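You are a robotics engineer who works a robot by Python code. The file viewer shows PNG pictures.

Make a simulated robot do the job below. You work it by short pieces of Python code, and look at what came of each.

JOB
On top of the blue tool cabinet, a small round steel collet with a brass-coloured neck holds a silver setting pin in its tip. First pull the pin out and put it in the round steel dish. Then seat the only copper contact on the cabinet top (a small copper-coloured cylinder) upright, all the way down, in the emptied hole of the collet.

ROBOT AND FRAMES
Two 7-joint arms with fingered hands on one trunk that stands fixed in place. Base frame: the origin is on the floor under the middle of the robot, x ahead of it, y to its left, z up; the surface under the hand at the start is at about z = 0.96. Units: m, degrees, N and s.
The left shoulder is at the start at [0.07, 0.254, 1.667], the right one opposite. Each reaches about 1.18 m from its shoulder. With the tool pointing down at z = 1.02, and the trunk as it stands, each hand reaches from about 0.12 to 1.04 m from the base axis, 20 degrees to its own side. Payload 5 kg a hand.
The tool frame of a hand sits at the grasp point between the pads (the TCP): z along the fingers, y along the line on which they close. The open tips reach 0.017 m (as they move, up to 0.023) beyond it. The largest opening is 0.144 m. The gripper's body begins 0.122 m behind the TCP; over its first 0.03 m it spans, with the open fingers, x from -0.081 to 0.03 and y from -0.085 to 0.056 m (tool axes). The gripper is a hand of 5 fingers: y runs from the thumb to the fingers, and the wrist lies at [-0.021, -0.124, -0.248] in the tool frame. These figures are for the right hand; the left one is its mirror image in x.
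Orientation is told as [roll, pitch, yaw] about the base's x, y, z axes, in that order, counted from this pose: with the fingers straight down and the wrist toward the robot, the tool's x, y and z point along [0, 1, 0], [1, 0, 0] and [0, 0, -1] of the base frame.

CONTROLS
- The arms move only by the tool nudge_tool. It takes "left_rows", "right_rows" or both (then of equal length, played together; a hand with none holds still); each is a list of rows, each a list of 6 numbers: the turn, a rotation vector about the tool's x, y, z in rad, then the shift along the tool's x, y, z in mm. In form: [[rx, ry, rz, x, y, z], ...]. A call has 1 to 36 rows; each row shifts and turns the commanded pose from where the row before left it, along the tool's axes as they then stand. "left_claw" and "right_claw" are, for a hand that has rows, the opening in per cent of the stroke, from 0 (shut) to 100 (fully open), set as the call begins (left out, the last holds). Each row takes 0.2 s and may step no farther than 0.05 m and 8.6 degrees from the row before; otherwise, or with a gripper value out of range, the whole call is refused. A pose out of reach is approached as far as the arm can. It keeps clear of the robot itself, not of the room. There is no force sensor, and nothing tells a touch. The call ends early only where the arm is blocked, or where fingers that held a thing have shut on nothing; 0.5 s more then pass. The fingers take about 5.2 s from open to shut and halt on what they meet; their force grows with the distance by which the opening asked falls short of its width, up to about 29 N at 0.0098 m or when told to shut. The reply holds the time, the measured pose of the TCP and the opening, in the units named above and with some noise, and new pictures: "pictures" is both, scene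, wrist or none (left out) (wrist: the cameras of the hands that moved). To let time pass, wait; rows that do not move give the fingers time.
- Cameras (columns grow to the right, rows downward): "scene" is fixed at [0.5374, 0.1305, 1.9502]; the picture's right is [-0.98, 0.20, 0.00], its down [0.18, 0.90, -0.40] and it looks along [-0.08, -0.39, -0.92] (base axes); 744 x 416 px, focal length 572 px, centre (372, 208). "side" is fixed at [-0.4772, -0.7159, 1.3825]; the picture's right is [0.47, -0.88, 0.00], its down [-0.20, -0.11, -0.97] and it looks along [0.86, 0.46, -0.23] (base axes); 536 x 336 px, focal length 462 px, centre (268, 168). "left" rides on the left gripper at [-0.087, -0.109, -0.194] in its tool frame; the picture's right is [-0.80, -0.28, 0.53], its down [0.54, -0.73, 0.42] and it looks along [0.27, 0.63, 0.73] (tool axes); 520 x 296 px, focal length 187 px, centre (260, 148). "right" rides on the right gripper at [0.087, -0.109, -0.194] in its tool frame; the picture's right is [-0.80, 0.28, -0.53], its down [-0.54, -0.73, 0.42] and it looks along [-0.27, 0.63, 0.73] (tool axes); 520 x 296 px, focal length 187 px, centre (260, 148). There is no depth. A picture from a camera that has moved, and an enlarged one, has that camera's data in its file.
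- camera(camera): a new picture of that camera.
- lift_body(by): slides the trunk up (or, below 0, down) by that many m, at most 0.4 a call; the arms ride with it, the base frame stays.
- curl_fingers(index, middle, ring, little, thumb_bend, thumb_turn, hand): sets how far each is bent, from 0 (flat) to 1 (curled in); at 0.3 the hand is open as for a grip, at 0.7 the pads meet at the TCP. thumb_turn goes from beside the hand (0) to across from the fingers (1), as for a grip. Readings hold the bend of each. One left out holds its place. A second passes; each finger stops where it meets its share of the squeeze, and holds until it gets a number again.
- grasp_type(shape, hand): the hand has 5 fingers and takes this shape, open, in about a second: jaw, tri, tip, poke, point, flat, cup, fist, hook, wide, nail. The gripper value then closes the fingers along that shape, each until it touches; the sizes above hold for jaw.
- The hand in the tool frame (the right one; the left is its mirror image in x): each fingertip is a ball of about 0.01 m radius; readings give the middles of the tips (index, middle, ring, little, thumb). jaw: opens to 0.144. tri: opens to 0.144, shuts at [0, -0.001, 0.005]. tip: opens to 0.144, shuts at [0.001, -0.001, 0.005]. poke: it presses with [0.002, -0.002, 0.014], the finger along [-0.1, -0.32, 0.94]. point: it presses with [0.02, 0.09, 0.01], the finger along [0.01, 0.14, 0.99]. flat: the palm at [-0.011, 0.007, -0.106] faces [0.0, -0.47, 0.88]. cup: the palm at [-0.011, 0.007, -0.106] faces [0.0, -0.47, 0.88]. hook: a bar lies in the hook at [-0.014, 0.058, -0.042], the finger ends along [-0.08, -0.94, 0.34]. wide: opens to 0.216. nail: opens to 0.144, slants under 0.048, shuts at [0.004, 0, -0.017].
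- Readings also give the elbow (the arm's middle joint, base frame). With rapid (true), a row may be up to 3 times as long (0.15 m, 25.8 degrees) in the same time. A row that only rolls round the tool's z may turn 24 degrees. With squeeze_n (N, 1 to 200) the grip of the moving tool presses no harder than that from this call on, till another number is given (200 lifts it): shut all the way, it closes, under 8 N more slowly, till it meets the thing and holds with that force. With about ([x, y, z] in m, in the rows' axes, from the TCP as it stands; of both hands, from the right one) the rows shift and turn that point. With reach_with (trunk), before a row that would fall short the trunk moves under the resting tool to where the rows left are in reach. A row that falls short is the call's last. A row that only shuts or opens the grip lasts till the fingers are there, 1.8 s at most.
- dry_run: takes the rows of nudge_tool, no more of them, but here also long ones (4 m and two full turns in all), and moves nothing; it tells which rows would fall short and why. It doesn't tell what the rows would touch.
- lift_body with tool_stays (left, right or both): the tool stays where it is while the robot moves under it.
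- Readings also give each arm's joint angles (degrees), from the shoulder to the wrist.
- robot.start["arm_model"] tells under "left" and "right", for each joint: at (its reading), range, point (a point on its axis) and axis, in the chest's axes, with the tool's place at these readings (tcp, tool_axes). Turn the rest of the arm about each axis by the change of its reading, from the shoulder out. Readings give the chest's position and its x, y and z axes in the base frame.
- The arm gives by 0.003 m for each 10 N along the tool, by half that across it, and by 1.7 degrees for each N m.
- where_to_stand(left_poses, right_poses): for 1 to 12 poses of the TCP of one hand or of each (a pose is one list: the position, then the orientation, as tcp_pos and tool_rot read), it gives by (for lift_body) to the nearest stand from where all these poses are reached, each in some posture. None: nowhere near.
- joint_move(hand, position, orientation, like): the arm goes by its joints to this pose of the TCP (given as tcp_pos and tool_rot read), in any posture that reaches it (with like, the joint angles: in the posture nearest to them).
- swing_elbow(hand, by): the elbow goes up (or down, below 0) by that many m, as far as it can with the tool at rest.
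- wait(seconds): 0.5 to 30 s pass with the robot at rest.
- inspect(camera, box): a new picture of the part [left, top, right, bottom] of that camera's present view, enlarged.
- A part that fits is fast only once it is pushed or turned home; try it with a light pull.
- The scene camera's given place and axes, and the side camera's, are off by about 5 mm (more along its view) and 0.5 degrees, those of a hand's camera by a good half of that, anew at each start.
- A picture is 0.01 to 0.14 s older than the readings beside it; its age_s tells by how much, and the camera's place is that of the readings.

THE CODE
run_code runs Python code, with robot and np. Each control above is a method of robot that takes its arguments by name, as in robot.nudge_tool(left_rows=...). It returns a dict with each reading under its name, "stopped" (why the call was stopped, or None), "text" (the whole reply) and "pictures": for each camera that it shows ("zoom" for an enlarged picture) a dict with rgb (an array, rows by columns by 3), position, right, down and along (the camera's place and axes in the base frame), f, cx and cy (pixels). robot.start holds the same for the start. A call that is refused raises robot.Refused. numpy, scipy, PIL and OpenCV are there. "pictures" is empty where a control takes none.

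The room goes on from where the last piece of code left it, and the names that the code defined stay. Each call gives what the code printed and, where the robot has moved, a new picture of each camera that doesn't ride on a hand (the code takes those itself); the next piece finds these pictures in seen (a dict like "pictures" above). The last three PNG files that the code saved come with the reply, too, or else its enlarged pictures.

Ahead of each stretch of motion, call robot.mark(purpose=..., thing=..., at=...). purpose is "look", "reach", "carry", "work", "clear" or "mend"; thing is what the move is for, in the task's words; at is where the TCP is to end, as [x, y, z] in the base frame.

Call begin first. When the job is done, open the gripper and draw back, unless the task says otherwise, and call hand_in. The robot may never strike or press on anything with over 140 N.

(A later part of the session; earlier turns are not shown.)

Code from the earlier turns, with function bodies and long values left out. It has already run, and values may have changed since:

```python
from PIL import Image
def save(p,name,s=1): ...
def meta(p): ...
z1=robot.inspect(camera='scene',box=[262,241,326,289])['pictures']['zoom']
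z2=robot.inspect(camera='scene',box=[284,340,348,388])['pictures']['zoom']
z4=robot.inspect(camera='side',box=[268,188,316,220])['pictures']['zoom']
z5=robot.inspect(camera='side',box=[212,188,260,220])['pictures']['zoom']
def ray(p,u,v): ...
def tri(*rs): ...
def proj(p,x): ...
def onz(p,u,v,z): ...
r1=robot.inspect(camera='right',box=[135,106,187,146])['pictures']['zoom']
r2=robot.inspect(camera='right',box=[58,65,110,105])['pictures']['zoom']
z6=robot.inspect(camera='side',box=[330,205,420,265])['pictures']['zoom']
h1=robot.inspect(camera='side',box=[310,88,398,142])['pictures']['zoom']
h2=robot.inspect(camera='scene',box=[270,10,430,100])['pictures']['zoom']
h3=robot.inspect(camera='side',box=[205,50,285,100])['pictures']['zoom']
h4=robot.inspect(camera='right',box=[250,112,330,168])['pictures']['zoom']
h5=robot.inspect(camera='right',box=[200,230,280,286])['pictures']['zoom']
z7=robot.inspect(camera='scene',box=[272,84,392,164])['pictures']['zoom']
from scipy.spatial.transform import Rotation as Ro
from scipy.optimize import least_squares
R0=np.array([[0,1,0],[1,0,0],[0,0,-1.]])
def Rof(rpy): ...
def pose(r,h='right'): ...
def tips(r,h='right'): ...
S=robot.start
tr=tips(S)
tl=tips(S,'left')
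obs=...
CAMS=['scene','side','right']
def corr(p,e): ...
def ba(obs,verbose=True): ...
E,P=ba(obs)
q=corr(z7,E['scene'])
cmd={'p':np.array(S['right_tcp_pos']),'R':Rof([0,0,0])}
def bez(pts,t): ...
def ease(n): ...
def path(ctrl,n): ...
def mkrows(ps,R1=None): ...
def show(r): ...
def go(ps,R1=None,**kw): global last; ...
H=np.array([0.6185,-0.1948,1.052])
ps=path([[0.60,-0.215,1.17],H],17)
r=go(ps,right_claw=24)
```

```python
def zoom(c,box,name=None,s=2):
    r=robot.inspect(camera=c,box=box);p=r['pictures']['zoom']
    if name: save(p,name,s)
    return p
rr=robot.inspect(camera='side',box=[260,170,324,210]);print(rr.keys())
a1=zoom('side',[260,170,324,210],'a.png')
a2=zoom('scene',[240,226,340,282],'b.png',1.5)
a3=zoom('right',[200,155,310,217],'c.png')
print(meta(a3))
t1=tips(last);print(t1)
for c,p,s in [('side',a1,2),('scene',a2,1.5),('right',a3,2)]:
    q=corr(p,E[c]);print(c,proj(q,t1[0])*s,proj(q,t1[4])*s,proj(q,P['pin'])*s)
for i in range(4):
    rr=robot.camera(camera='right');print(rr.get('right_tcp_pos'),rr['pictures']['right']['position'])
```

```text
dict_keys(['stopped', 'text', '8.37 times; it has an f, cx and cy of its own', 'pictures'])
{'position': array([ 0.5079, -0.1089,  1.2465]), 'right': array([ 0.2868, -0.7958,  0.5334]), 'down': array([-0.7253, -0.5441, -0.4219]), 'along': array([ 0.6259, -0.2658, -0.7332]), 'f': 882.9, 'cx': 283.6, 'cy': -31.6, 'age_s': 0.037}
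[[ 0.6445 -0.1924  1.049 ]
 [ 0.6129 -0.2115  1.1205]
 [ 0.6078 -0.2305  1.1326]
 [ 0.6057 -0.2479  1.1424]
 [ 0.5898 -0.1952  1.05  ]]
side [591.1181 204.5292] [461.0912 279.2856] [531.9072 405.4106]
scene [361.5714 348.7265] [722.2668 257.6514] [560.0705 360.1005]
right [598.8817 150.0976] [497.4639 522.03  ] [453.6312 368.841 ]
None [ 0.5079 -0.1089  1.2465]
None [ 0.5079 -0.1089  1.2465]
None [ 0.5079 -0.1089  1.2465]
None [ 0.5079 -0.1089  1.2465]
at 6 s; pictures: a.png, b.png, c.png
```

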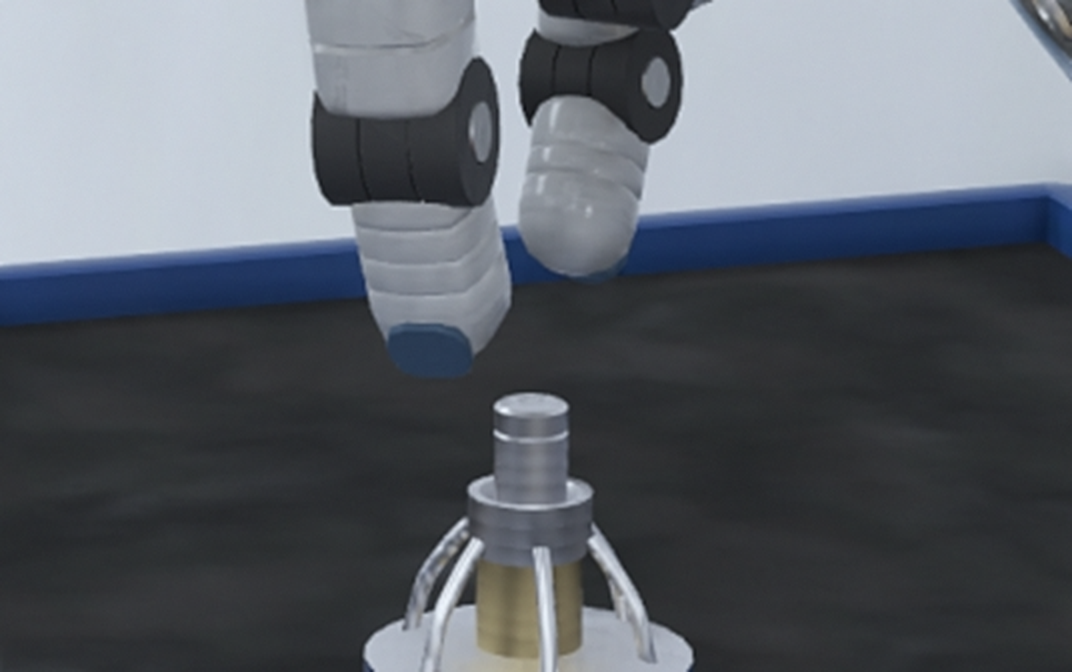

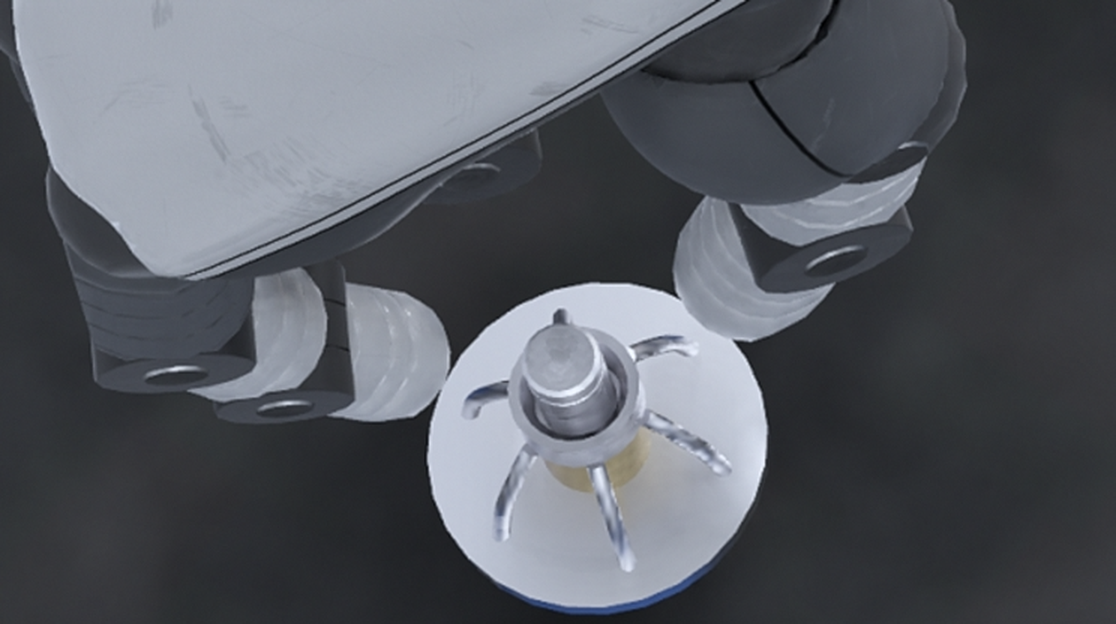

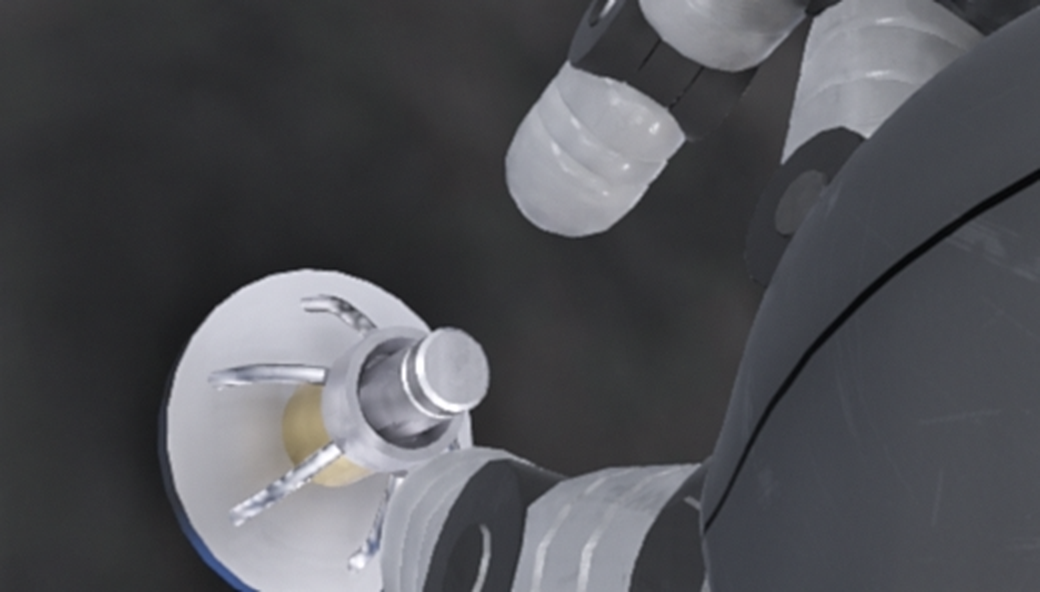

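```python
from PIL import ImageDraw
def sphere_outline(q,c,r):
    d=c-q['position'];d/=np.linalg.norm(d);a=np.cross(d,[0,0,1.]);a/=np.linalg.norm(a);b=np.cross(d,a)
    return [c+r*(a*np.cos(t)+b*np.sin(t)) for t in np.linspace(0,2*np.pi,60)]
def circ(c,r,n=(0,0,1)):
    n=np.array(n,float);n/=np.linalg.norm(n);a=np.cross(n,[1.,0,0]);a/=np.linalg.norm(a);b=np.cross(n,a)
    return [np.array(c)+r*(a*np.cos(t)+b*np.sin(t)) for t in np.linspace(0,2*np.pi,60)]
def overlay(q,name,s,spheres=(),circles=()):
    im=Image.fromarray(q['rgb'].astype(np.uint8));im=im.resize((int(im.width*s),int(im.height*s)),Image.LANCZOS);D=ImageDraw.Draw(im)
    for c,r,col in spheres: D.line([tuple(proj(q,x)*s) for x in sphere_outline(q,c,r)],fill=col)
    for cc in circles: D.line([tuple(proj(q,x)*s) for x in circ(cc[0],cc[1],*cc[3:])],fill=cc[2])
    im.save(name)
q1,q2,q3=corr(a1,E['side']),corr(a2,E['scene']),corr(a3,E['right'])
ix=tri(ray(q1,578/2,217/2),ray(q2,384/1.5,355/1.5),ray(q3,576/2,165/2));print(ix)
th=tri(ray(q1,437/2,290/2),ray(q2,748/1.5,265/1.5));print(th)
for q,n,s in [(q1,'a.png',2),(q2,'b.png',1.5),(q3,'c.png',2)]:
    overlay(q,n,s,[(t1[0],.01,'red'),(t1[4],.011,'red'),(ix[0],.01,'lime'),(th[0],.011,'lime')],[(P['pin'],.006,'yellow'),(P['ring'],.0102,'yellow'),(P['disc'],.0268,'yellow')])
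```

```text
(array([ 0.6416, -0.1912,  1.0472]), [np.float64(0.0002593290339201848), np.float64(0.000263235276700418), np.float64(0.00045832540445185443)])
(array([ 0.586 , -0.1933,  1.049 ]), [np.float64(0.00041382119892834773), np.float64(0.0004138211989285401)])
at 6 s; pictures: a.png, b.png, c.png
```

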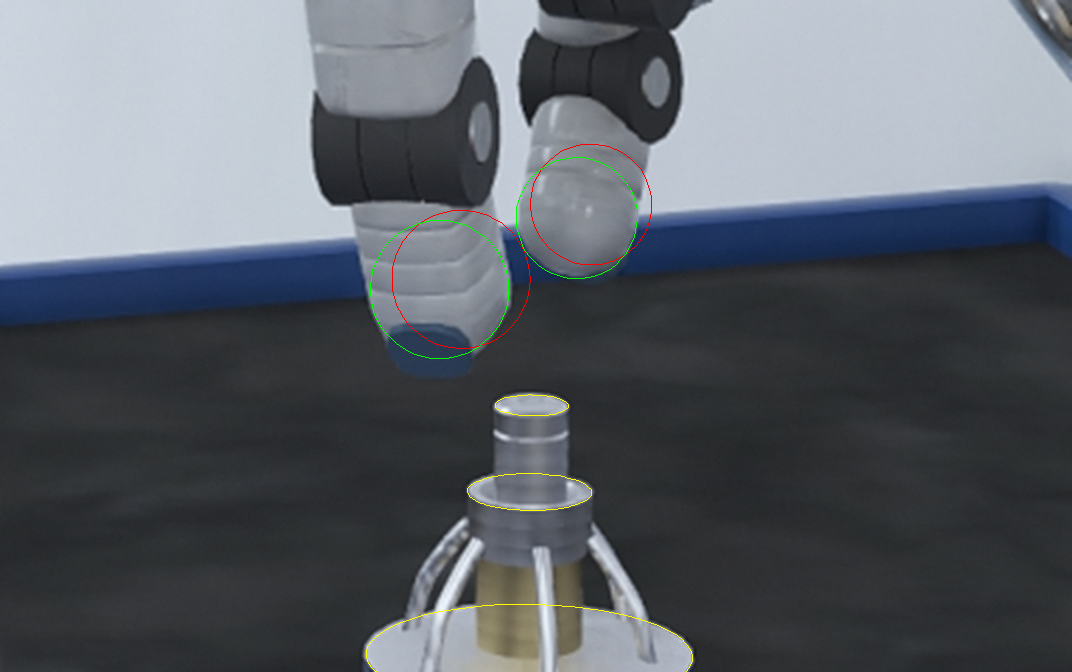

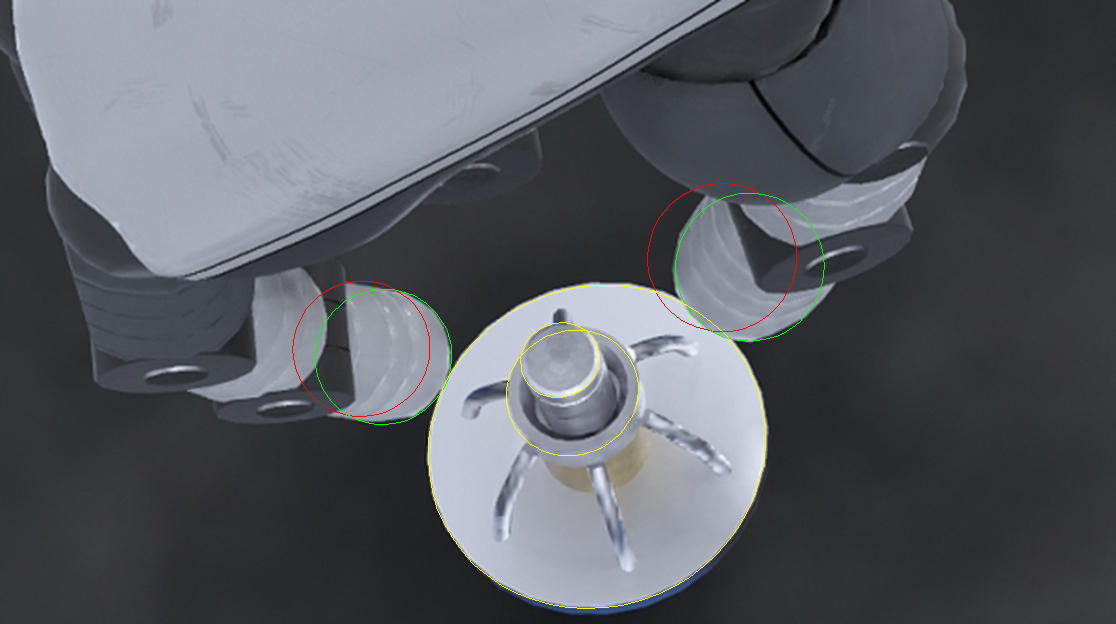

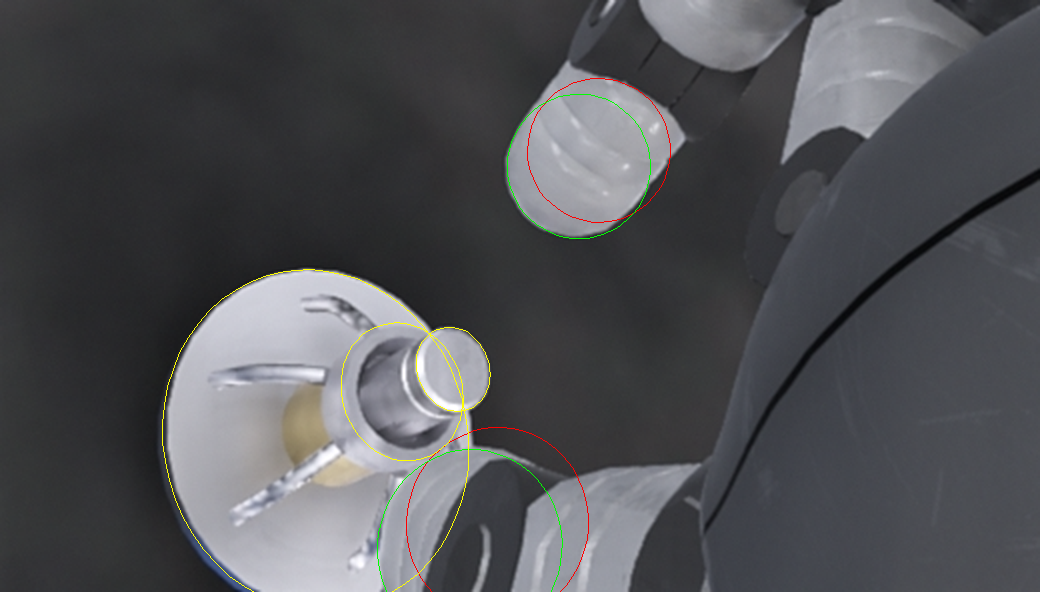

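```python
G=cmd['p']+np.array([0.0039,-0.0021,-0.0305])
robot.mark(purpose='reach',thing='silver setting pin',at=G.tolist())
r=go(path([G+[0,0,0.018],G],6),right_claw=15)
def views(side=[260,170,324,210],scene=[252,236,332,281],right=[215,160,305,211]):
    return corr(zoom('side',side),E['side']),corr(zoom('scene',scene),E['scene']),corr(zoom('right',right),E['right'])
def draw(Q,sp=(),ci=()):
    for q,n,s in zip(Q,['a.png','b.png','c.png'],[2,1.5,2]): overlay(q,n,s,sp,ci)
Q2=views();t2=tips(last);off=np.array([-.0033,.0015,-.0014]);print(t2+off,Q2[2]['position']-cmd['p'],q3['position']-H)
draw(Q2,[(t2[0]+off,.01,'lime'),(t2[4]+off,.011,'lime')],[(P['pin'],.006,'yellow'),(P['disc'],.0268,'yellow')])
```

```text
{'time': 7.2, 'stopped': None, 'right_tcp_pos': [0.6205, -0.1973, 1.0233], 'right_tool_rot': [0.1, 0.2, 0.1], 'right_gripper_width': 0.0276, 'right_bend': [0.63, 0.93, 0.95, 0.96, 0.64, 1.0], 'right_fingertips': [[0.0081, 0.0225, 0.0063], [-0.0194, -0.0068, -0.0665], [-0.0348, -0.0101, -0.078], [-0.0522, -0.0122, -0.0879], [-0.0006, -0.0221, 0.005]], 'right_joint angles': [7.8, 32.8, -36.8, 109.7, 5.4, -67.2, 45.3]}
cmd [ 0.6224 -0.1969  1.0215]
[[ 0.6397 -0.1876  1.0155]
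 [ 0.6107 -0.2153  1.0884]
 [ 0.6074 -0.2308  1.0999]
 [ 0.6054 -0.2482  1.1098]
 [ 0.5951 -0.1964  1.017 ]] [-0.1088  0.0873  0.1878] [-0.1085  0.0877  0.1886]
at 7 s; pictures: scene, side, a.png, b.png, c.png
```

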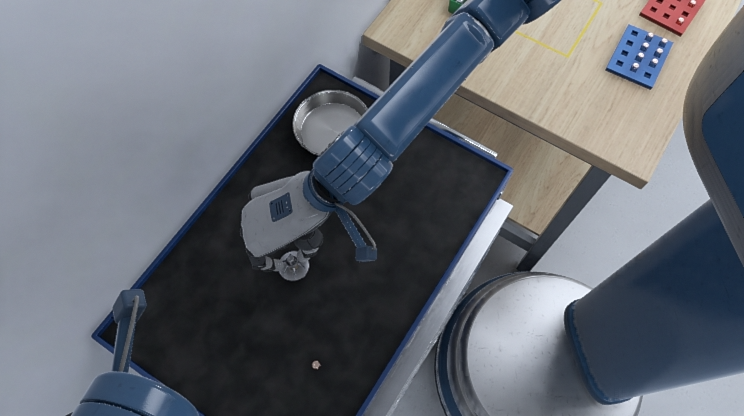

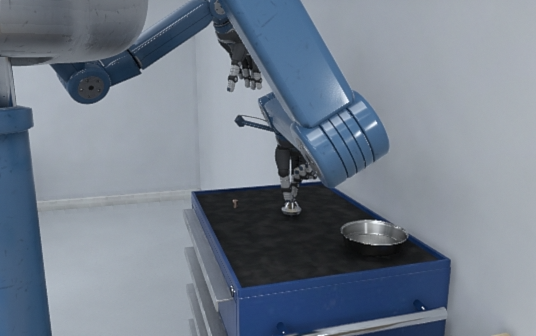

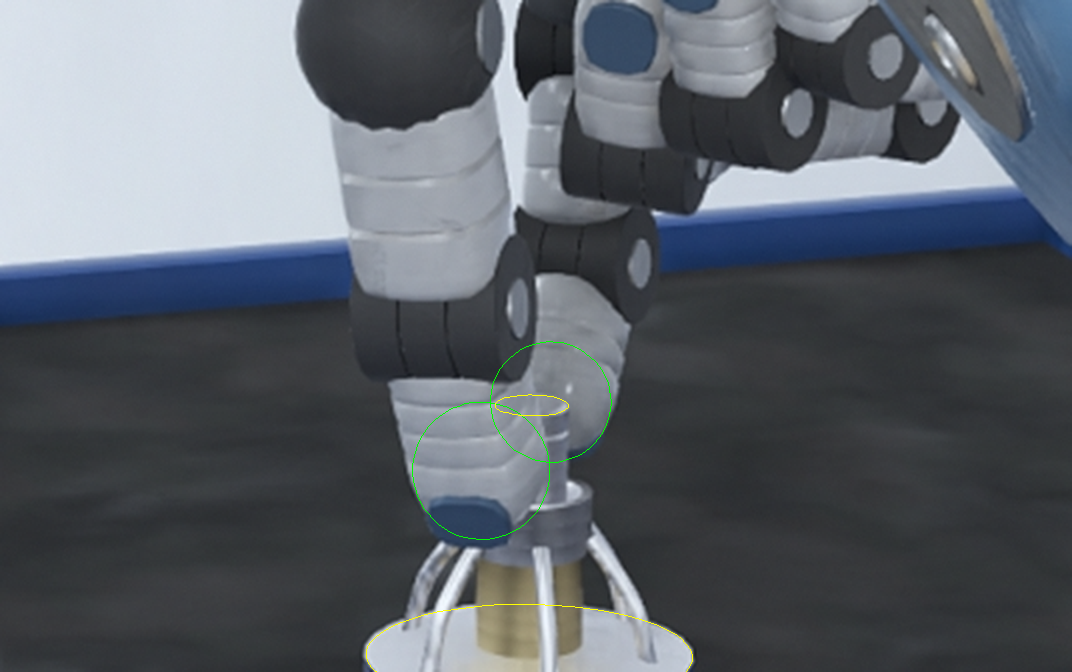

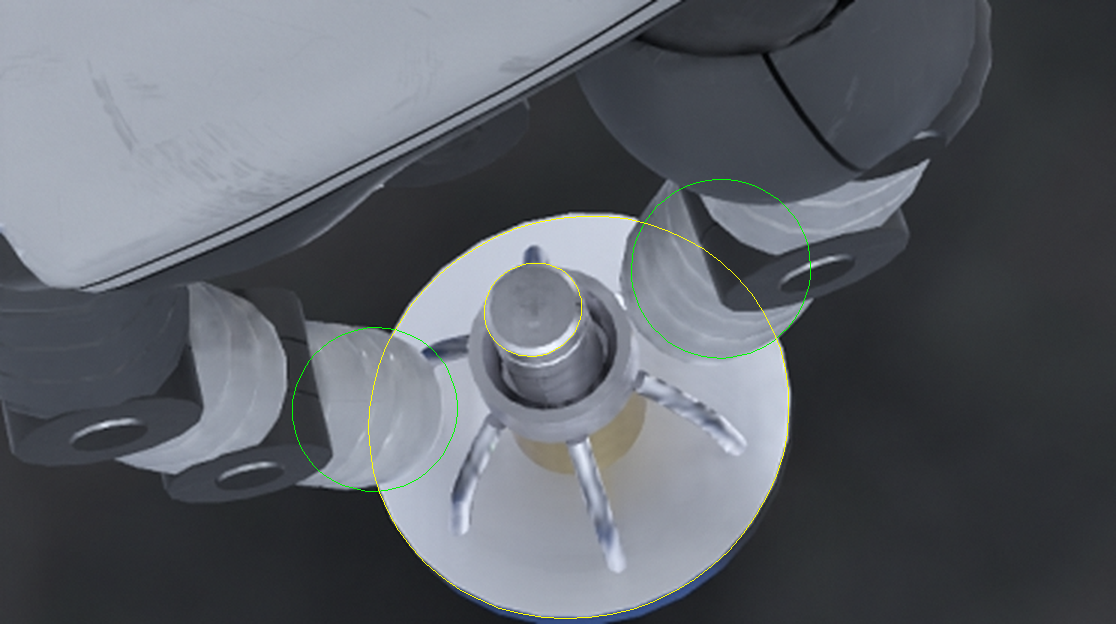

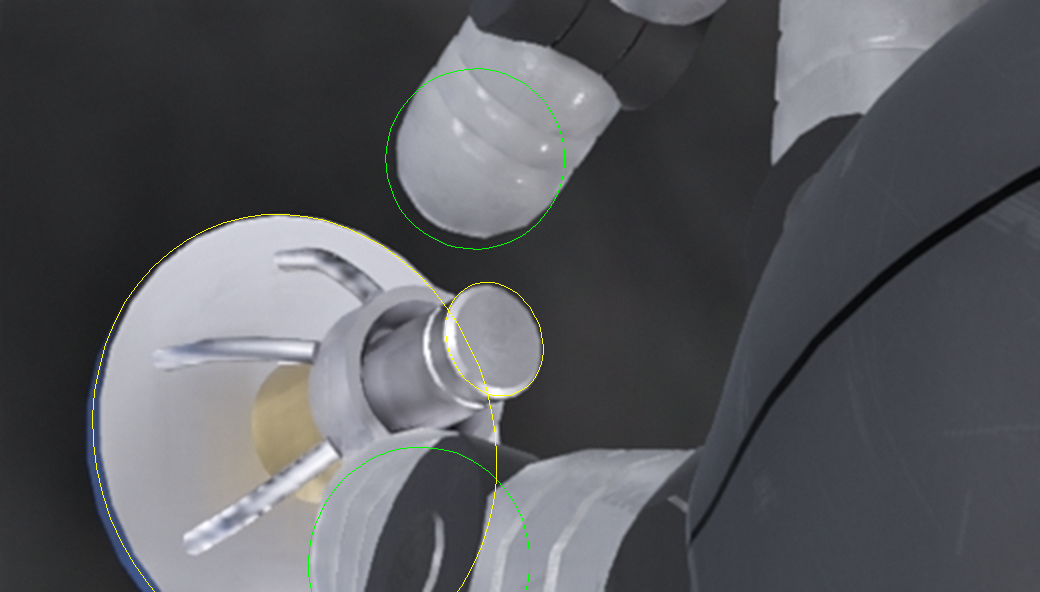

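```python
Q3=views()
draw(Q3,[(t2[0]+off,.01,'lime'),(t2[4]+off,.011,'lime')],[(P['pin'],.006,'yellow')])
zoom('side',[245,125,345,205],'a.png')
print(Q3[2]['position']-cmd['p'])
```

```text
[-0.1088  0.0873  0.1878]
at 7 s; pictures: b.png, c.png, a.png
```

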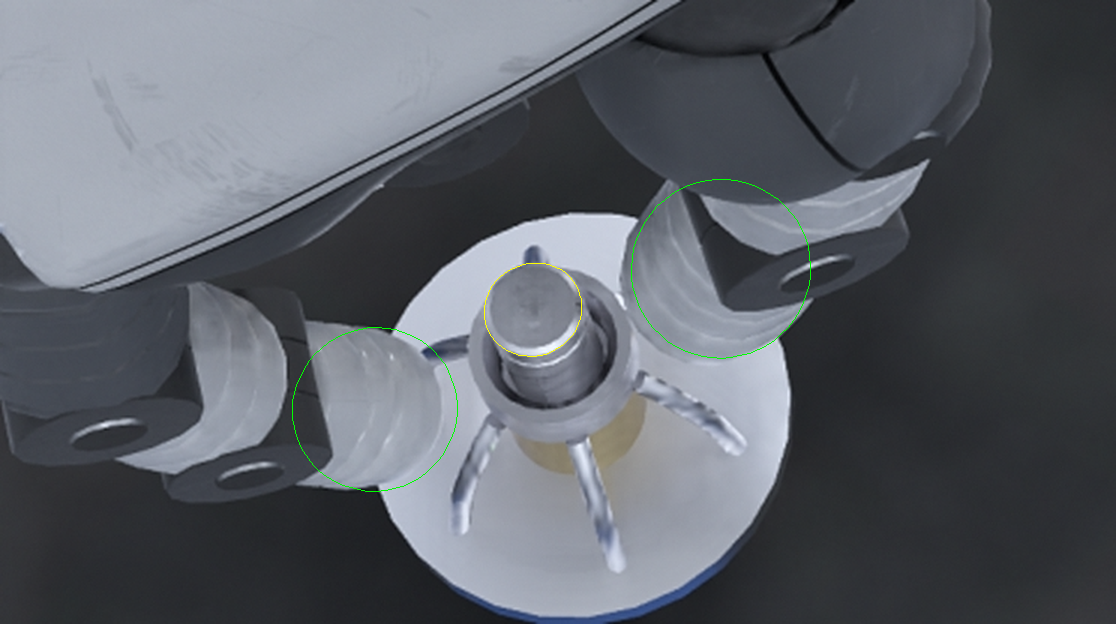

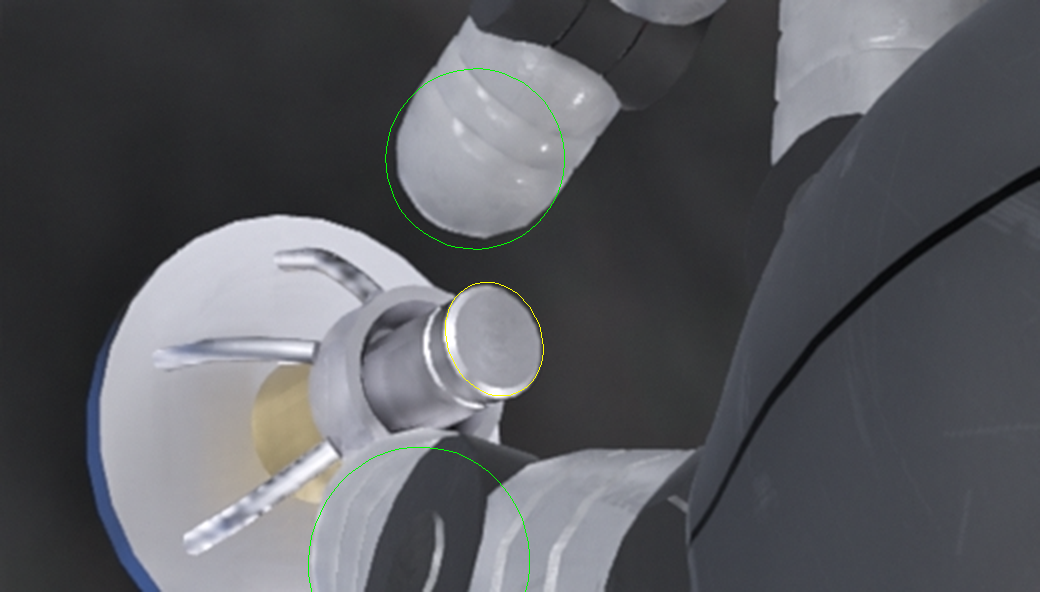

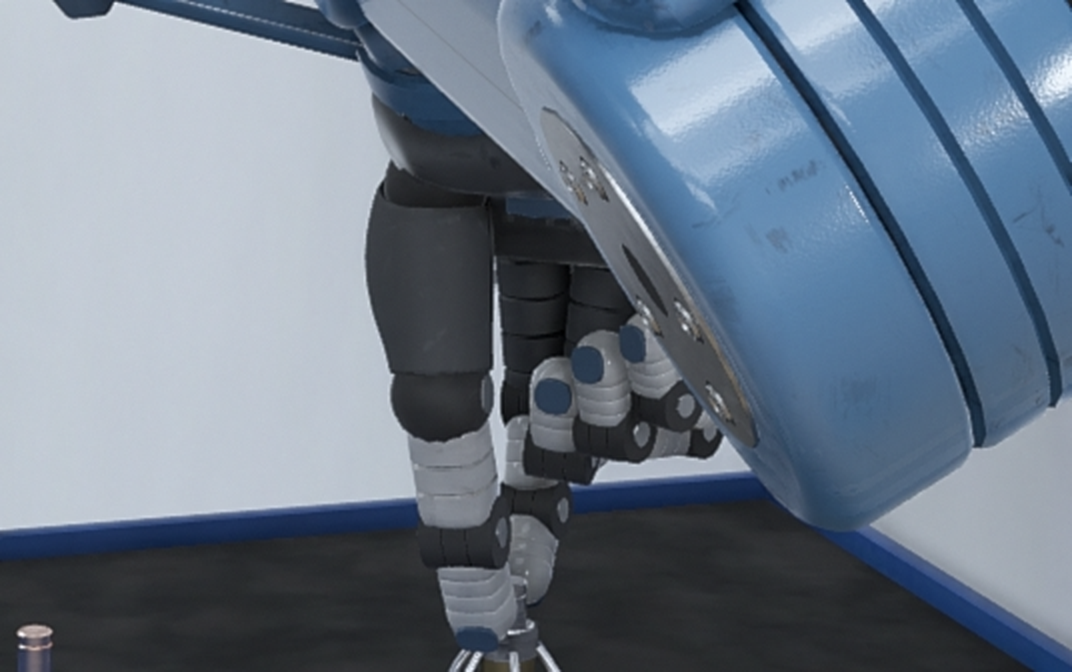

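```python
G=cmd['p']+np.array([-0.0008,-0.0022,0.0005])
robot.mark(purpose='reach',thing='silver setting pin',at=G.tolist())
r=go([G,G,G,G],right_claw=0,squeeze_n=7)
print(r['text'][:300])
Q4=views();t4=tips(last);off=np.array([-.002,.0013,-.0012]);print(t4+off,Q4[2]['position']-cmd['p'])
draw(Q4,[(t4[0]+off,.01,'lime'),(t4[4]+off,.011,'lime')],[(P['pin'],.006,'yellow'),(P['disc'],.0268,'yellow')])
```

```text
{'time': 8.5, 'stopped': None, 'right_tcp_pos': [0.6193, -0.198, 1.0241], 'right_tool_rot': [0.1, 0.1, 0.1], 'right_gripper_width': 0.0292, 'right_bend': [0.6, 0.94, 0.96, 0.97, 0.7, 1.0], 'right_fingertips': [[0.0089, 0.0288, 0.0049], [-0.0201, -0.006, -0.0699], [-0.0359, -0.0086, -0.0812], [-0.0518, -0.0114, -0.0905], [0.0004, -0.0086, 0.0028]], 'right_joint angles': [7.7, 33.0, -36.7, 110.0, 5.4, -67.2, 45.3]}
cmd [ 0.6216 -0.1991  1.022 ]
time: 8.5
left_tcp_pos: [0.8303, 0.077, 1.2946]
left_tool_rot: [0.2, 0.0, 0.1]
left_gripper_width: 0.1434
left_shape: jaw
left_bend: [0.3, 0.3, 0.3, 0.3, 0.3, 0.97]
left_fingertips: [[-0.0085, 0.0808, 0.0048], [0.016, 0.0817, 0.0058], [0.0389, 0.0829, 0.0001], [0.0607, 0.0801, -0.027], [-0.0003, -0.
[[ 0.6461 -0.1877  1.018 ]
 [ 0.6115 -0.2169  1.0928]
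 [ 0.6089 -0.2328  1.1041]
 [ 0.6061 -0.2487  1.1133]
 [ 0.6087 -0.1963  1.0201]] [-0.11    0.0884  0.1914]
at 9 s; pictures: scene, side, a.png, b.png, c.png
```

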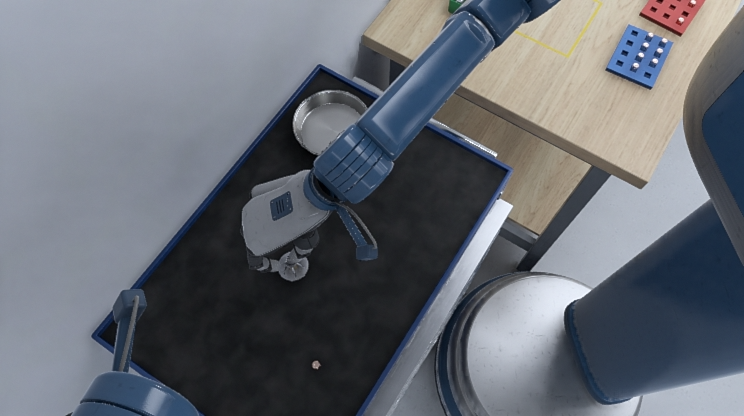

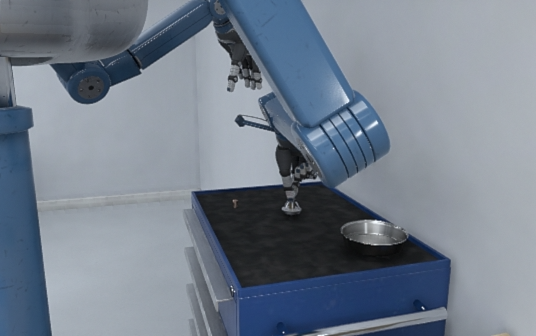

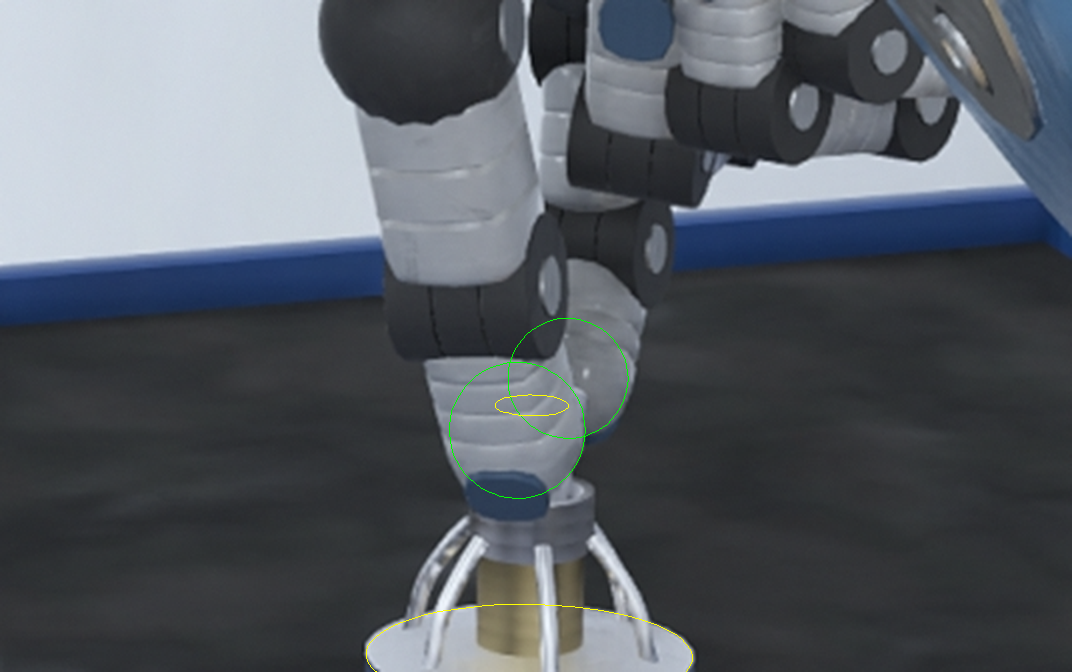

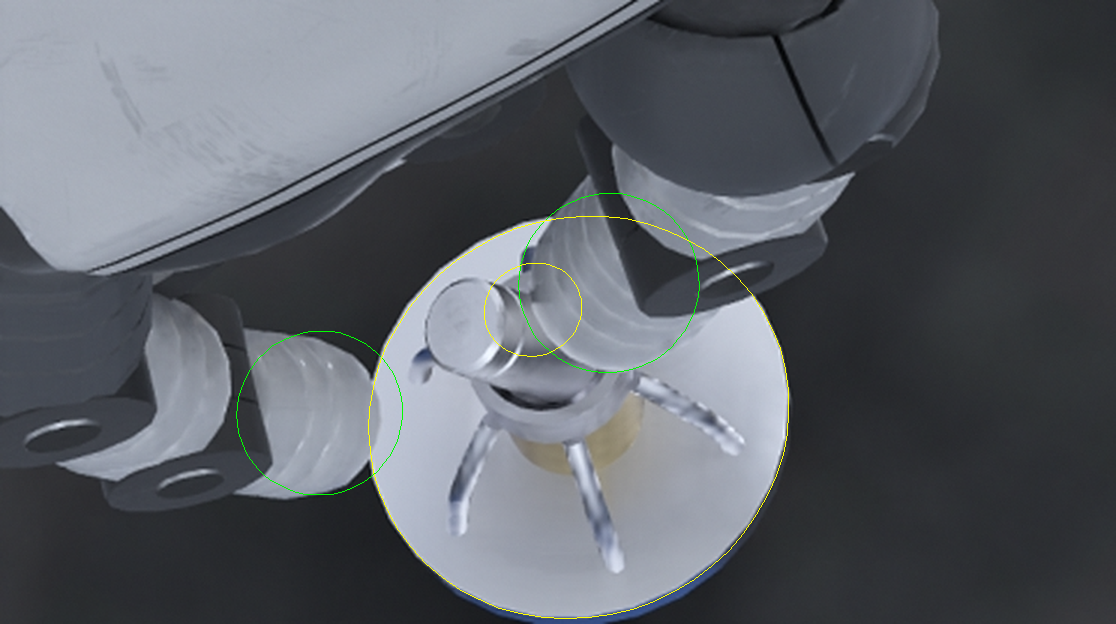

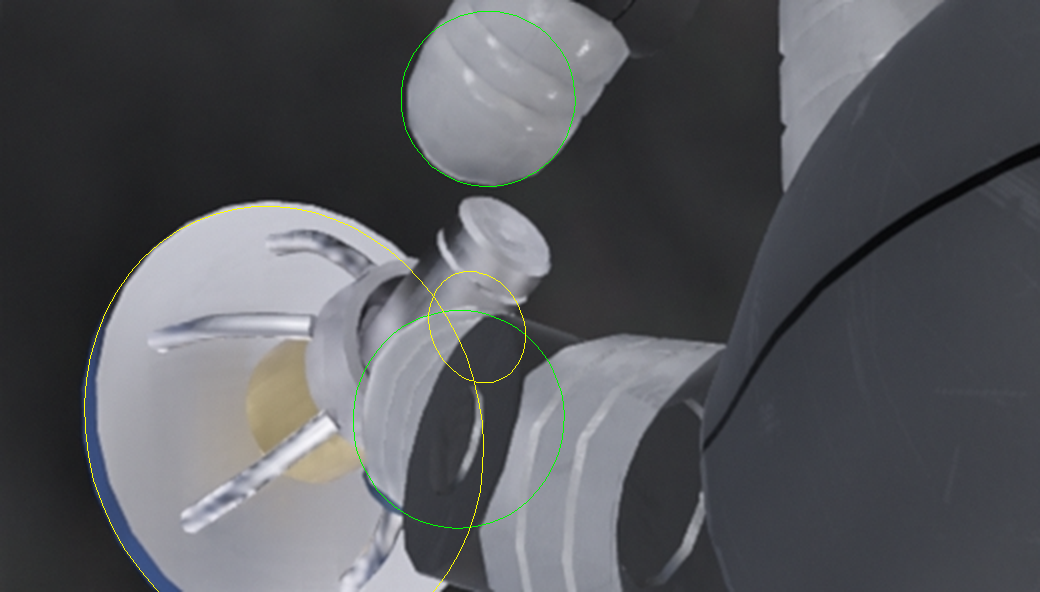

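```python
b1=zoom('scene',[262,241,326,289]);b4=zoom('side',[268,188,316,220])
def pair(p,q,name,s=1):
    g=lambda a:a['rgb'].astype(float).mean(2)
    A,B=g(p),g(q)
    save({'rgb':np.dstack([A,B,B])},name,s)
pair(z1,b1,'a.png',1.5);pair(z4,b4,'b.png',2);save(b1,'c.png',1.5)
```

```text
at 9 s; pictures: a.png, b.png, c.png
```

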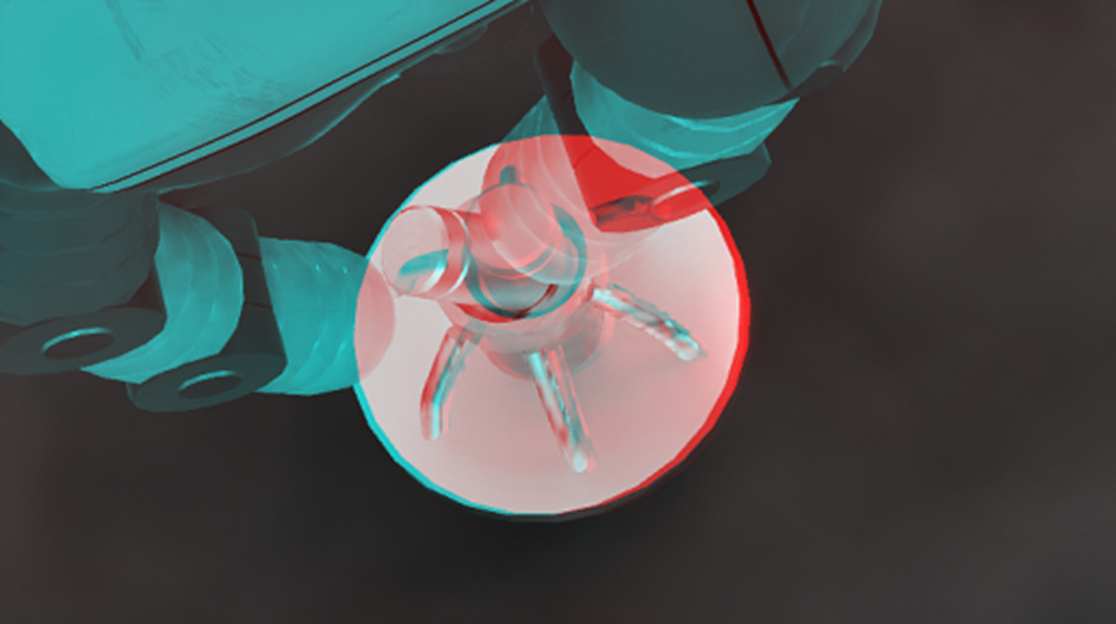

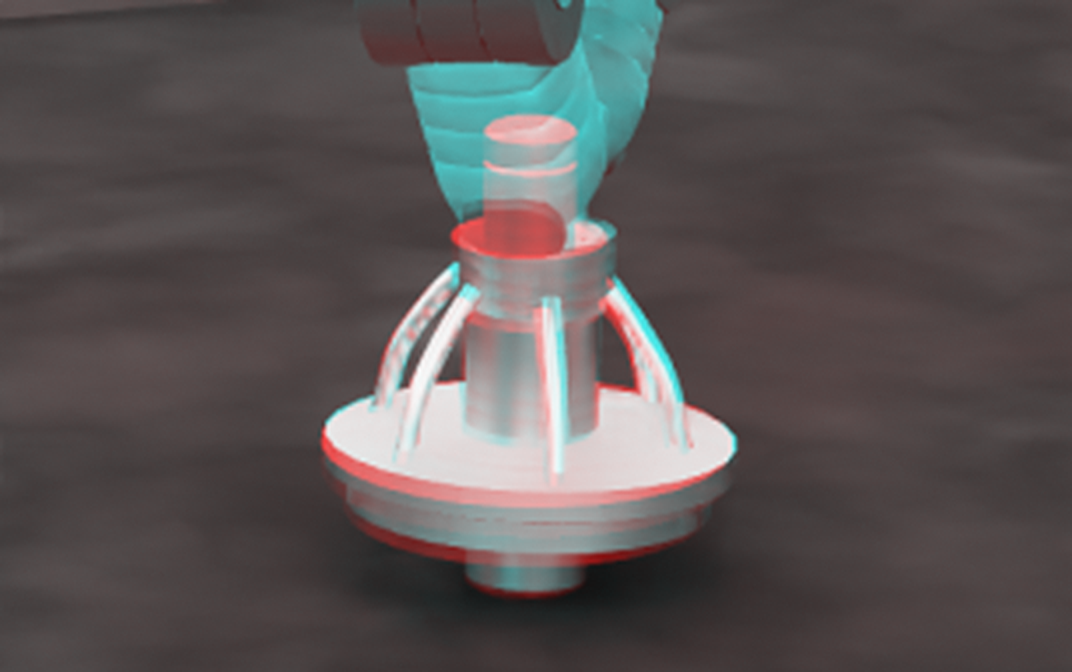

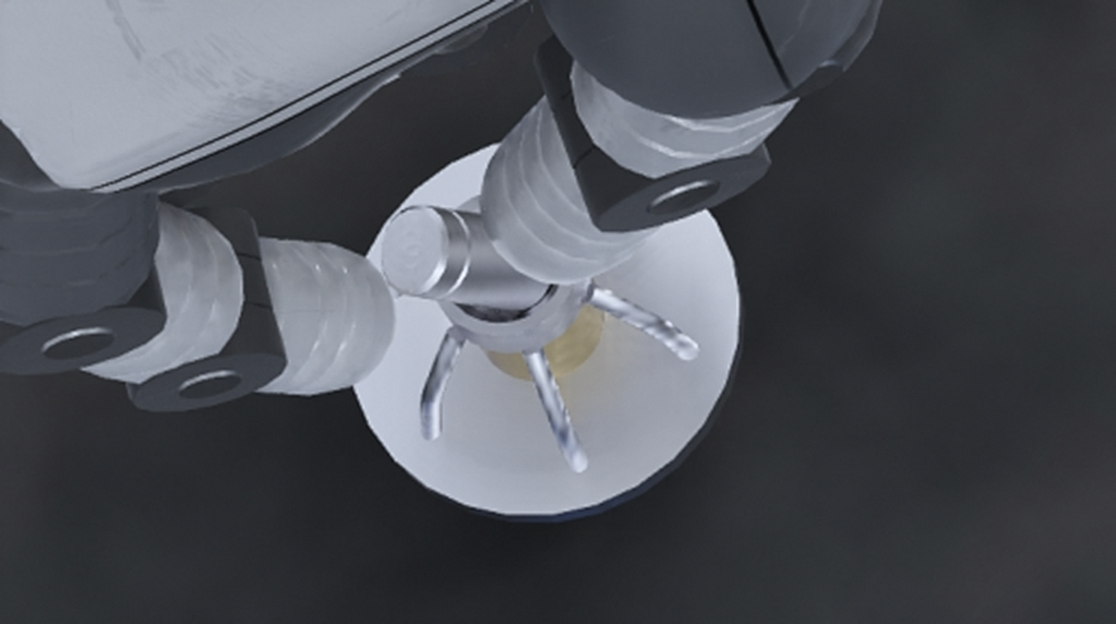

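```python
robot.mark(purpose='mend',thing='silver setting pin',at=cmd['p'].tolist())
r=go([cmd['p']],right_claw=27)
Q5=views();t5=tips(last)
draw(Q5,[(t5[0]+off,.01,'lime'),(t5[4]+off,.011,'lime')],[(P['pin'],.006,'yellow'),(P['disc'],.0268,'yellow')])
```

```text
{'time': 10.1, 'stopped': None, 'right_tcp_pos': [0.6194, -0.198, 1.024], 'right_tool_rot': [0.1, 0.1, 0.1], 'right_gripper_width': 0.0429, 'right_bend': [0.56, 0.94, 0.95, 0.97, 0.61, 1.0], 'right_fingertips': [[0.003, 0.0346, 0.0048], [-0.015, -0.0076, -0.0695], [-0.0366, -0.0097, -0.0788], [-0.0512, -0.0112, -0.0884], [-0.0001, -0.0282, 0.0039]], 'right_joint angles': [7.7, 33.0, -36.7, 110.0, 5.4, -67.1, 45.4]}
cmd [ 0.6216 -0.1991  1.022 ]
at 10 s; pictures: scene, side, a.png, b.png, c.png
```

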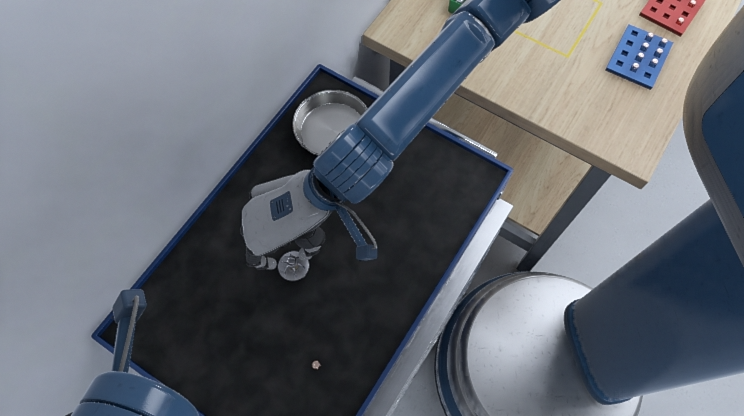

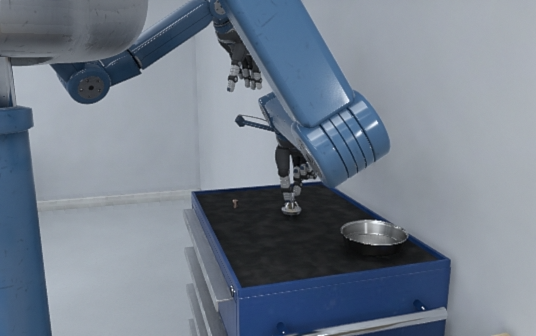

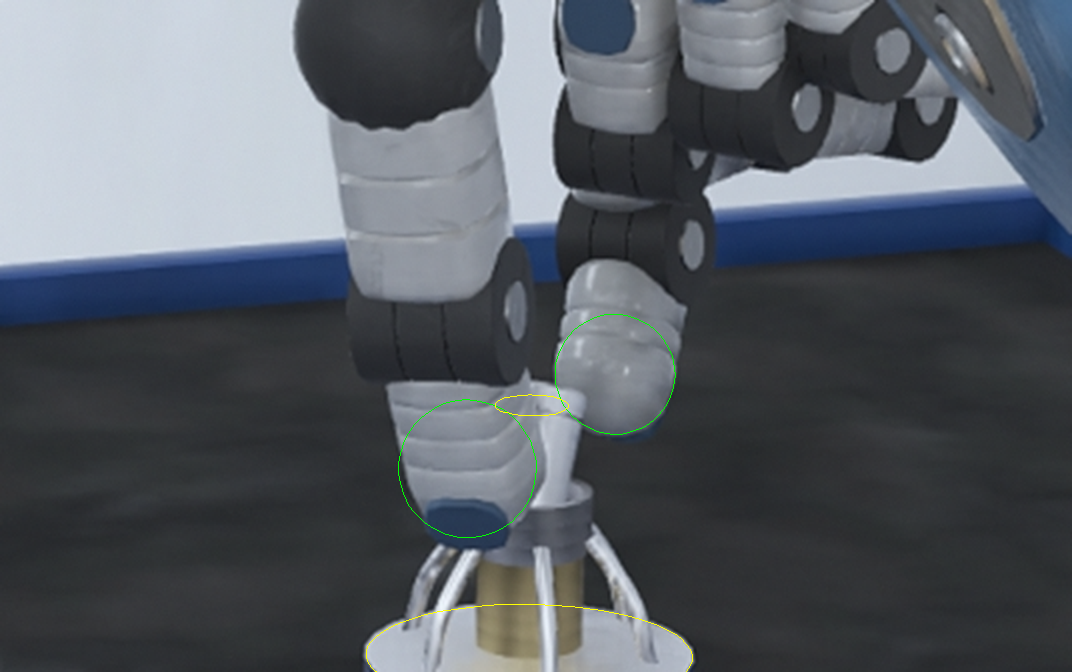

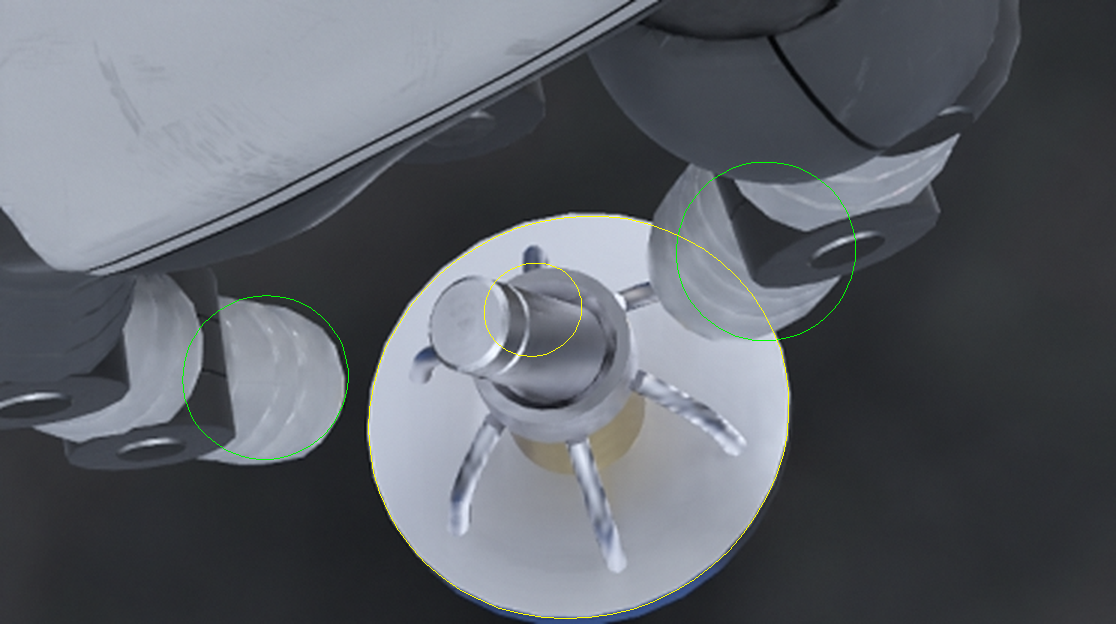

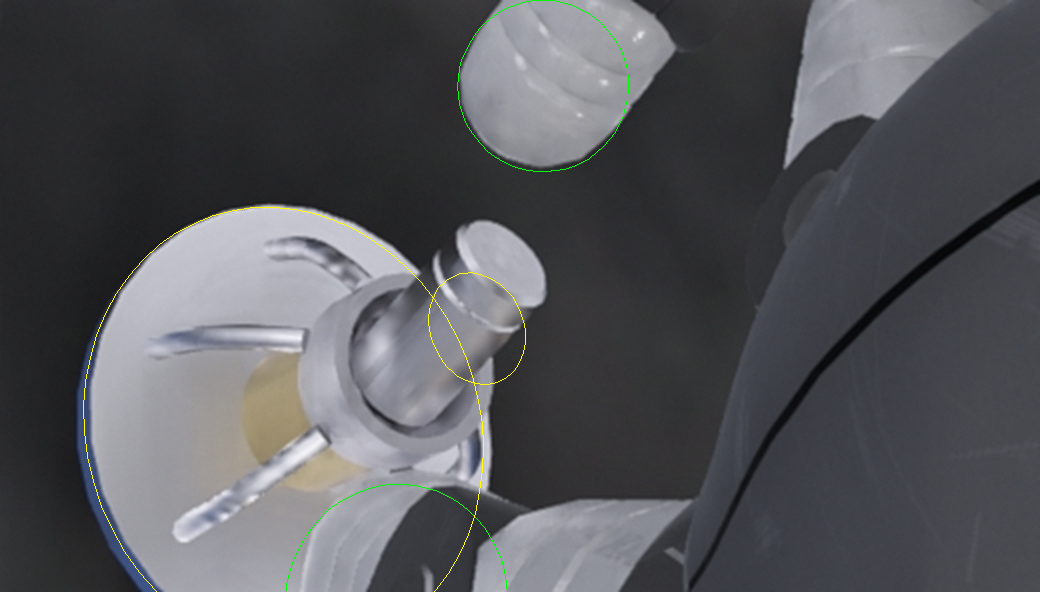

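```python
G=np.array([0.619,-0.1914,1.022])
robot.mark(purpose='mend',thing='silver setting pin',at=G.tolist())
r=go(path([cmd['p']+[0,0,.02],G+[0,0,.033]],4))
show(robot.grasp_type(shape='jaw',hand='right'))
r=go(path([G],16),right_claw=28,squeeze_n=200)
Q6=views(scene=[246,226,336,281],right=[215,155,315,212]);t6=tips(last);print(t6+off)
def tipsph(t): return [(t[i]+off,.011 if i==4 else .01,'lime') for i in (0,1,2,4)]
draw(Q6,tipsph(t6),[(P['pin'],.006,'yellow'),(P['disc'],.0268,'yellow')])
```

```text
{'time': 11.3, 'stopped': None, 'right_tcp_pos': [0.6169, -0.1918, 1.0562], 'right_tool_rot': [0.1, 0.0, 0.1], 'right_gripper_width': 0.0391, 'right_bend': [0.58, 0.93, 0.95, 0.96, 0.59, 1.0], 'right_fingertips': [[-0.0005, 0.0294, 0.0065], [-0.0121, -0.0068, -0.0665], [-0.036, -0.0101, -0.079], [-0.0521, -0.0121, -0.0872], [-0.0002, -0.0303, 0.0041]], 'right_joint angles': [8.9, 33.5, -36.7, 113.8, 6.4, -71.4, 45.7]}
cmd [ 0.619  -0.1914  1.055 ]
{'time': 12.2, 'stopped': None, 'right_tcp_pos': [0.617, -0.1919, 1.0559], 'right_tool_rot': [0.1, 0.1, 0.2], 'right_gripper_width': 0.1351, 'right_bend': [0.31, 0.33, 0.33, 0.4, 0.33, 0.97], 'right_fingertips': [[0.0083, 0.0802, 0.0048], [-0.016, 0.0775, 0.0045], [-0.0416, 0.0772, 0.0022], [-0.0616, 0.0676, -0.0212], [0.0003, -0.0824, 0.0027]], 'right_joint angles': [8.9, 33.6, -36.7, 113.7, 6.6, -71.3, 45.6]}
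{'time': 17.6, 'stopped': None, 'right_tcp_pos': [0.6183, -0.1916, 1.0239], 'right_tool_rot': [0.1, 0.2, 0.1], 'right_gripper_width': 0.0407, 'right_bend': [0.59, 0.59, 0.59, 0.59, 0.59, 1.0], 'right_fingertips': [[0.0081, 0.0299, 0.0063], [-0.0149, 0.0302, 0.0052], [-0.0392, 0.0309, -0.0002], [-0.0615, 0.0341, -0.0176], [0.0009, -0.0312, 0.004]], 'right_joint angles': [7.8, 32.5, -37.3, 110.2, 4.8, -67.7, 45.8]}
cmd [ 0.619  -0.1914  1.022 ]
[[ 0.6462 -0.1821  1.0163]
 [ 0.6465 -0.2051  1.0174]
 [ 0.6473 -0.2294  1.0227]
 [ 0.6506 -0.2518  1.0401]
 [ 0.5851 -0.1894  1.0188]]
at 18 s; pictures: scene, side, a.png, b.png, c.png
```

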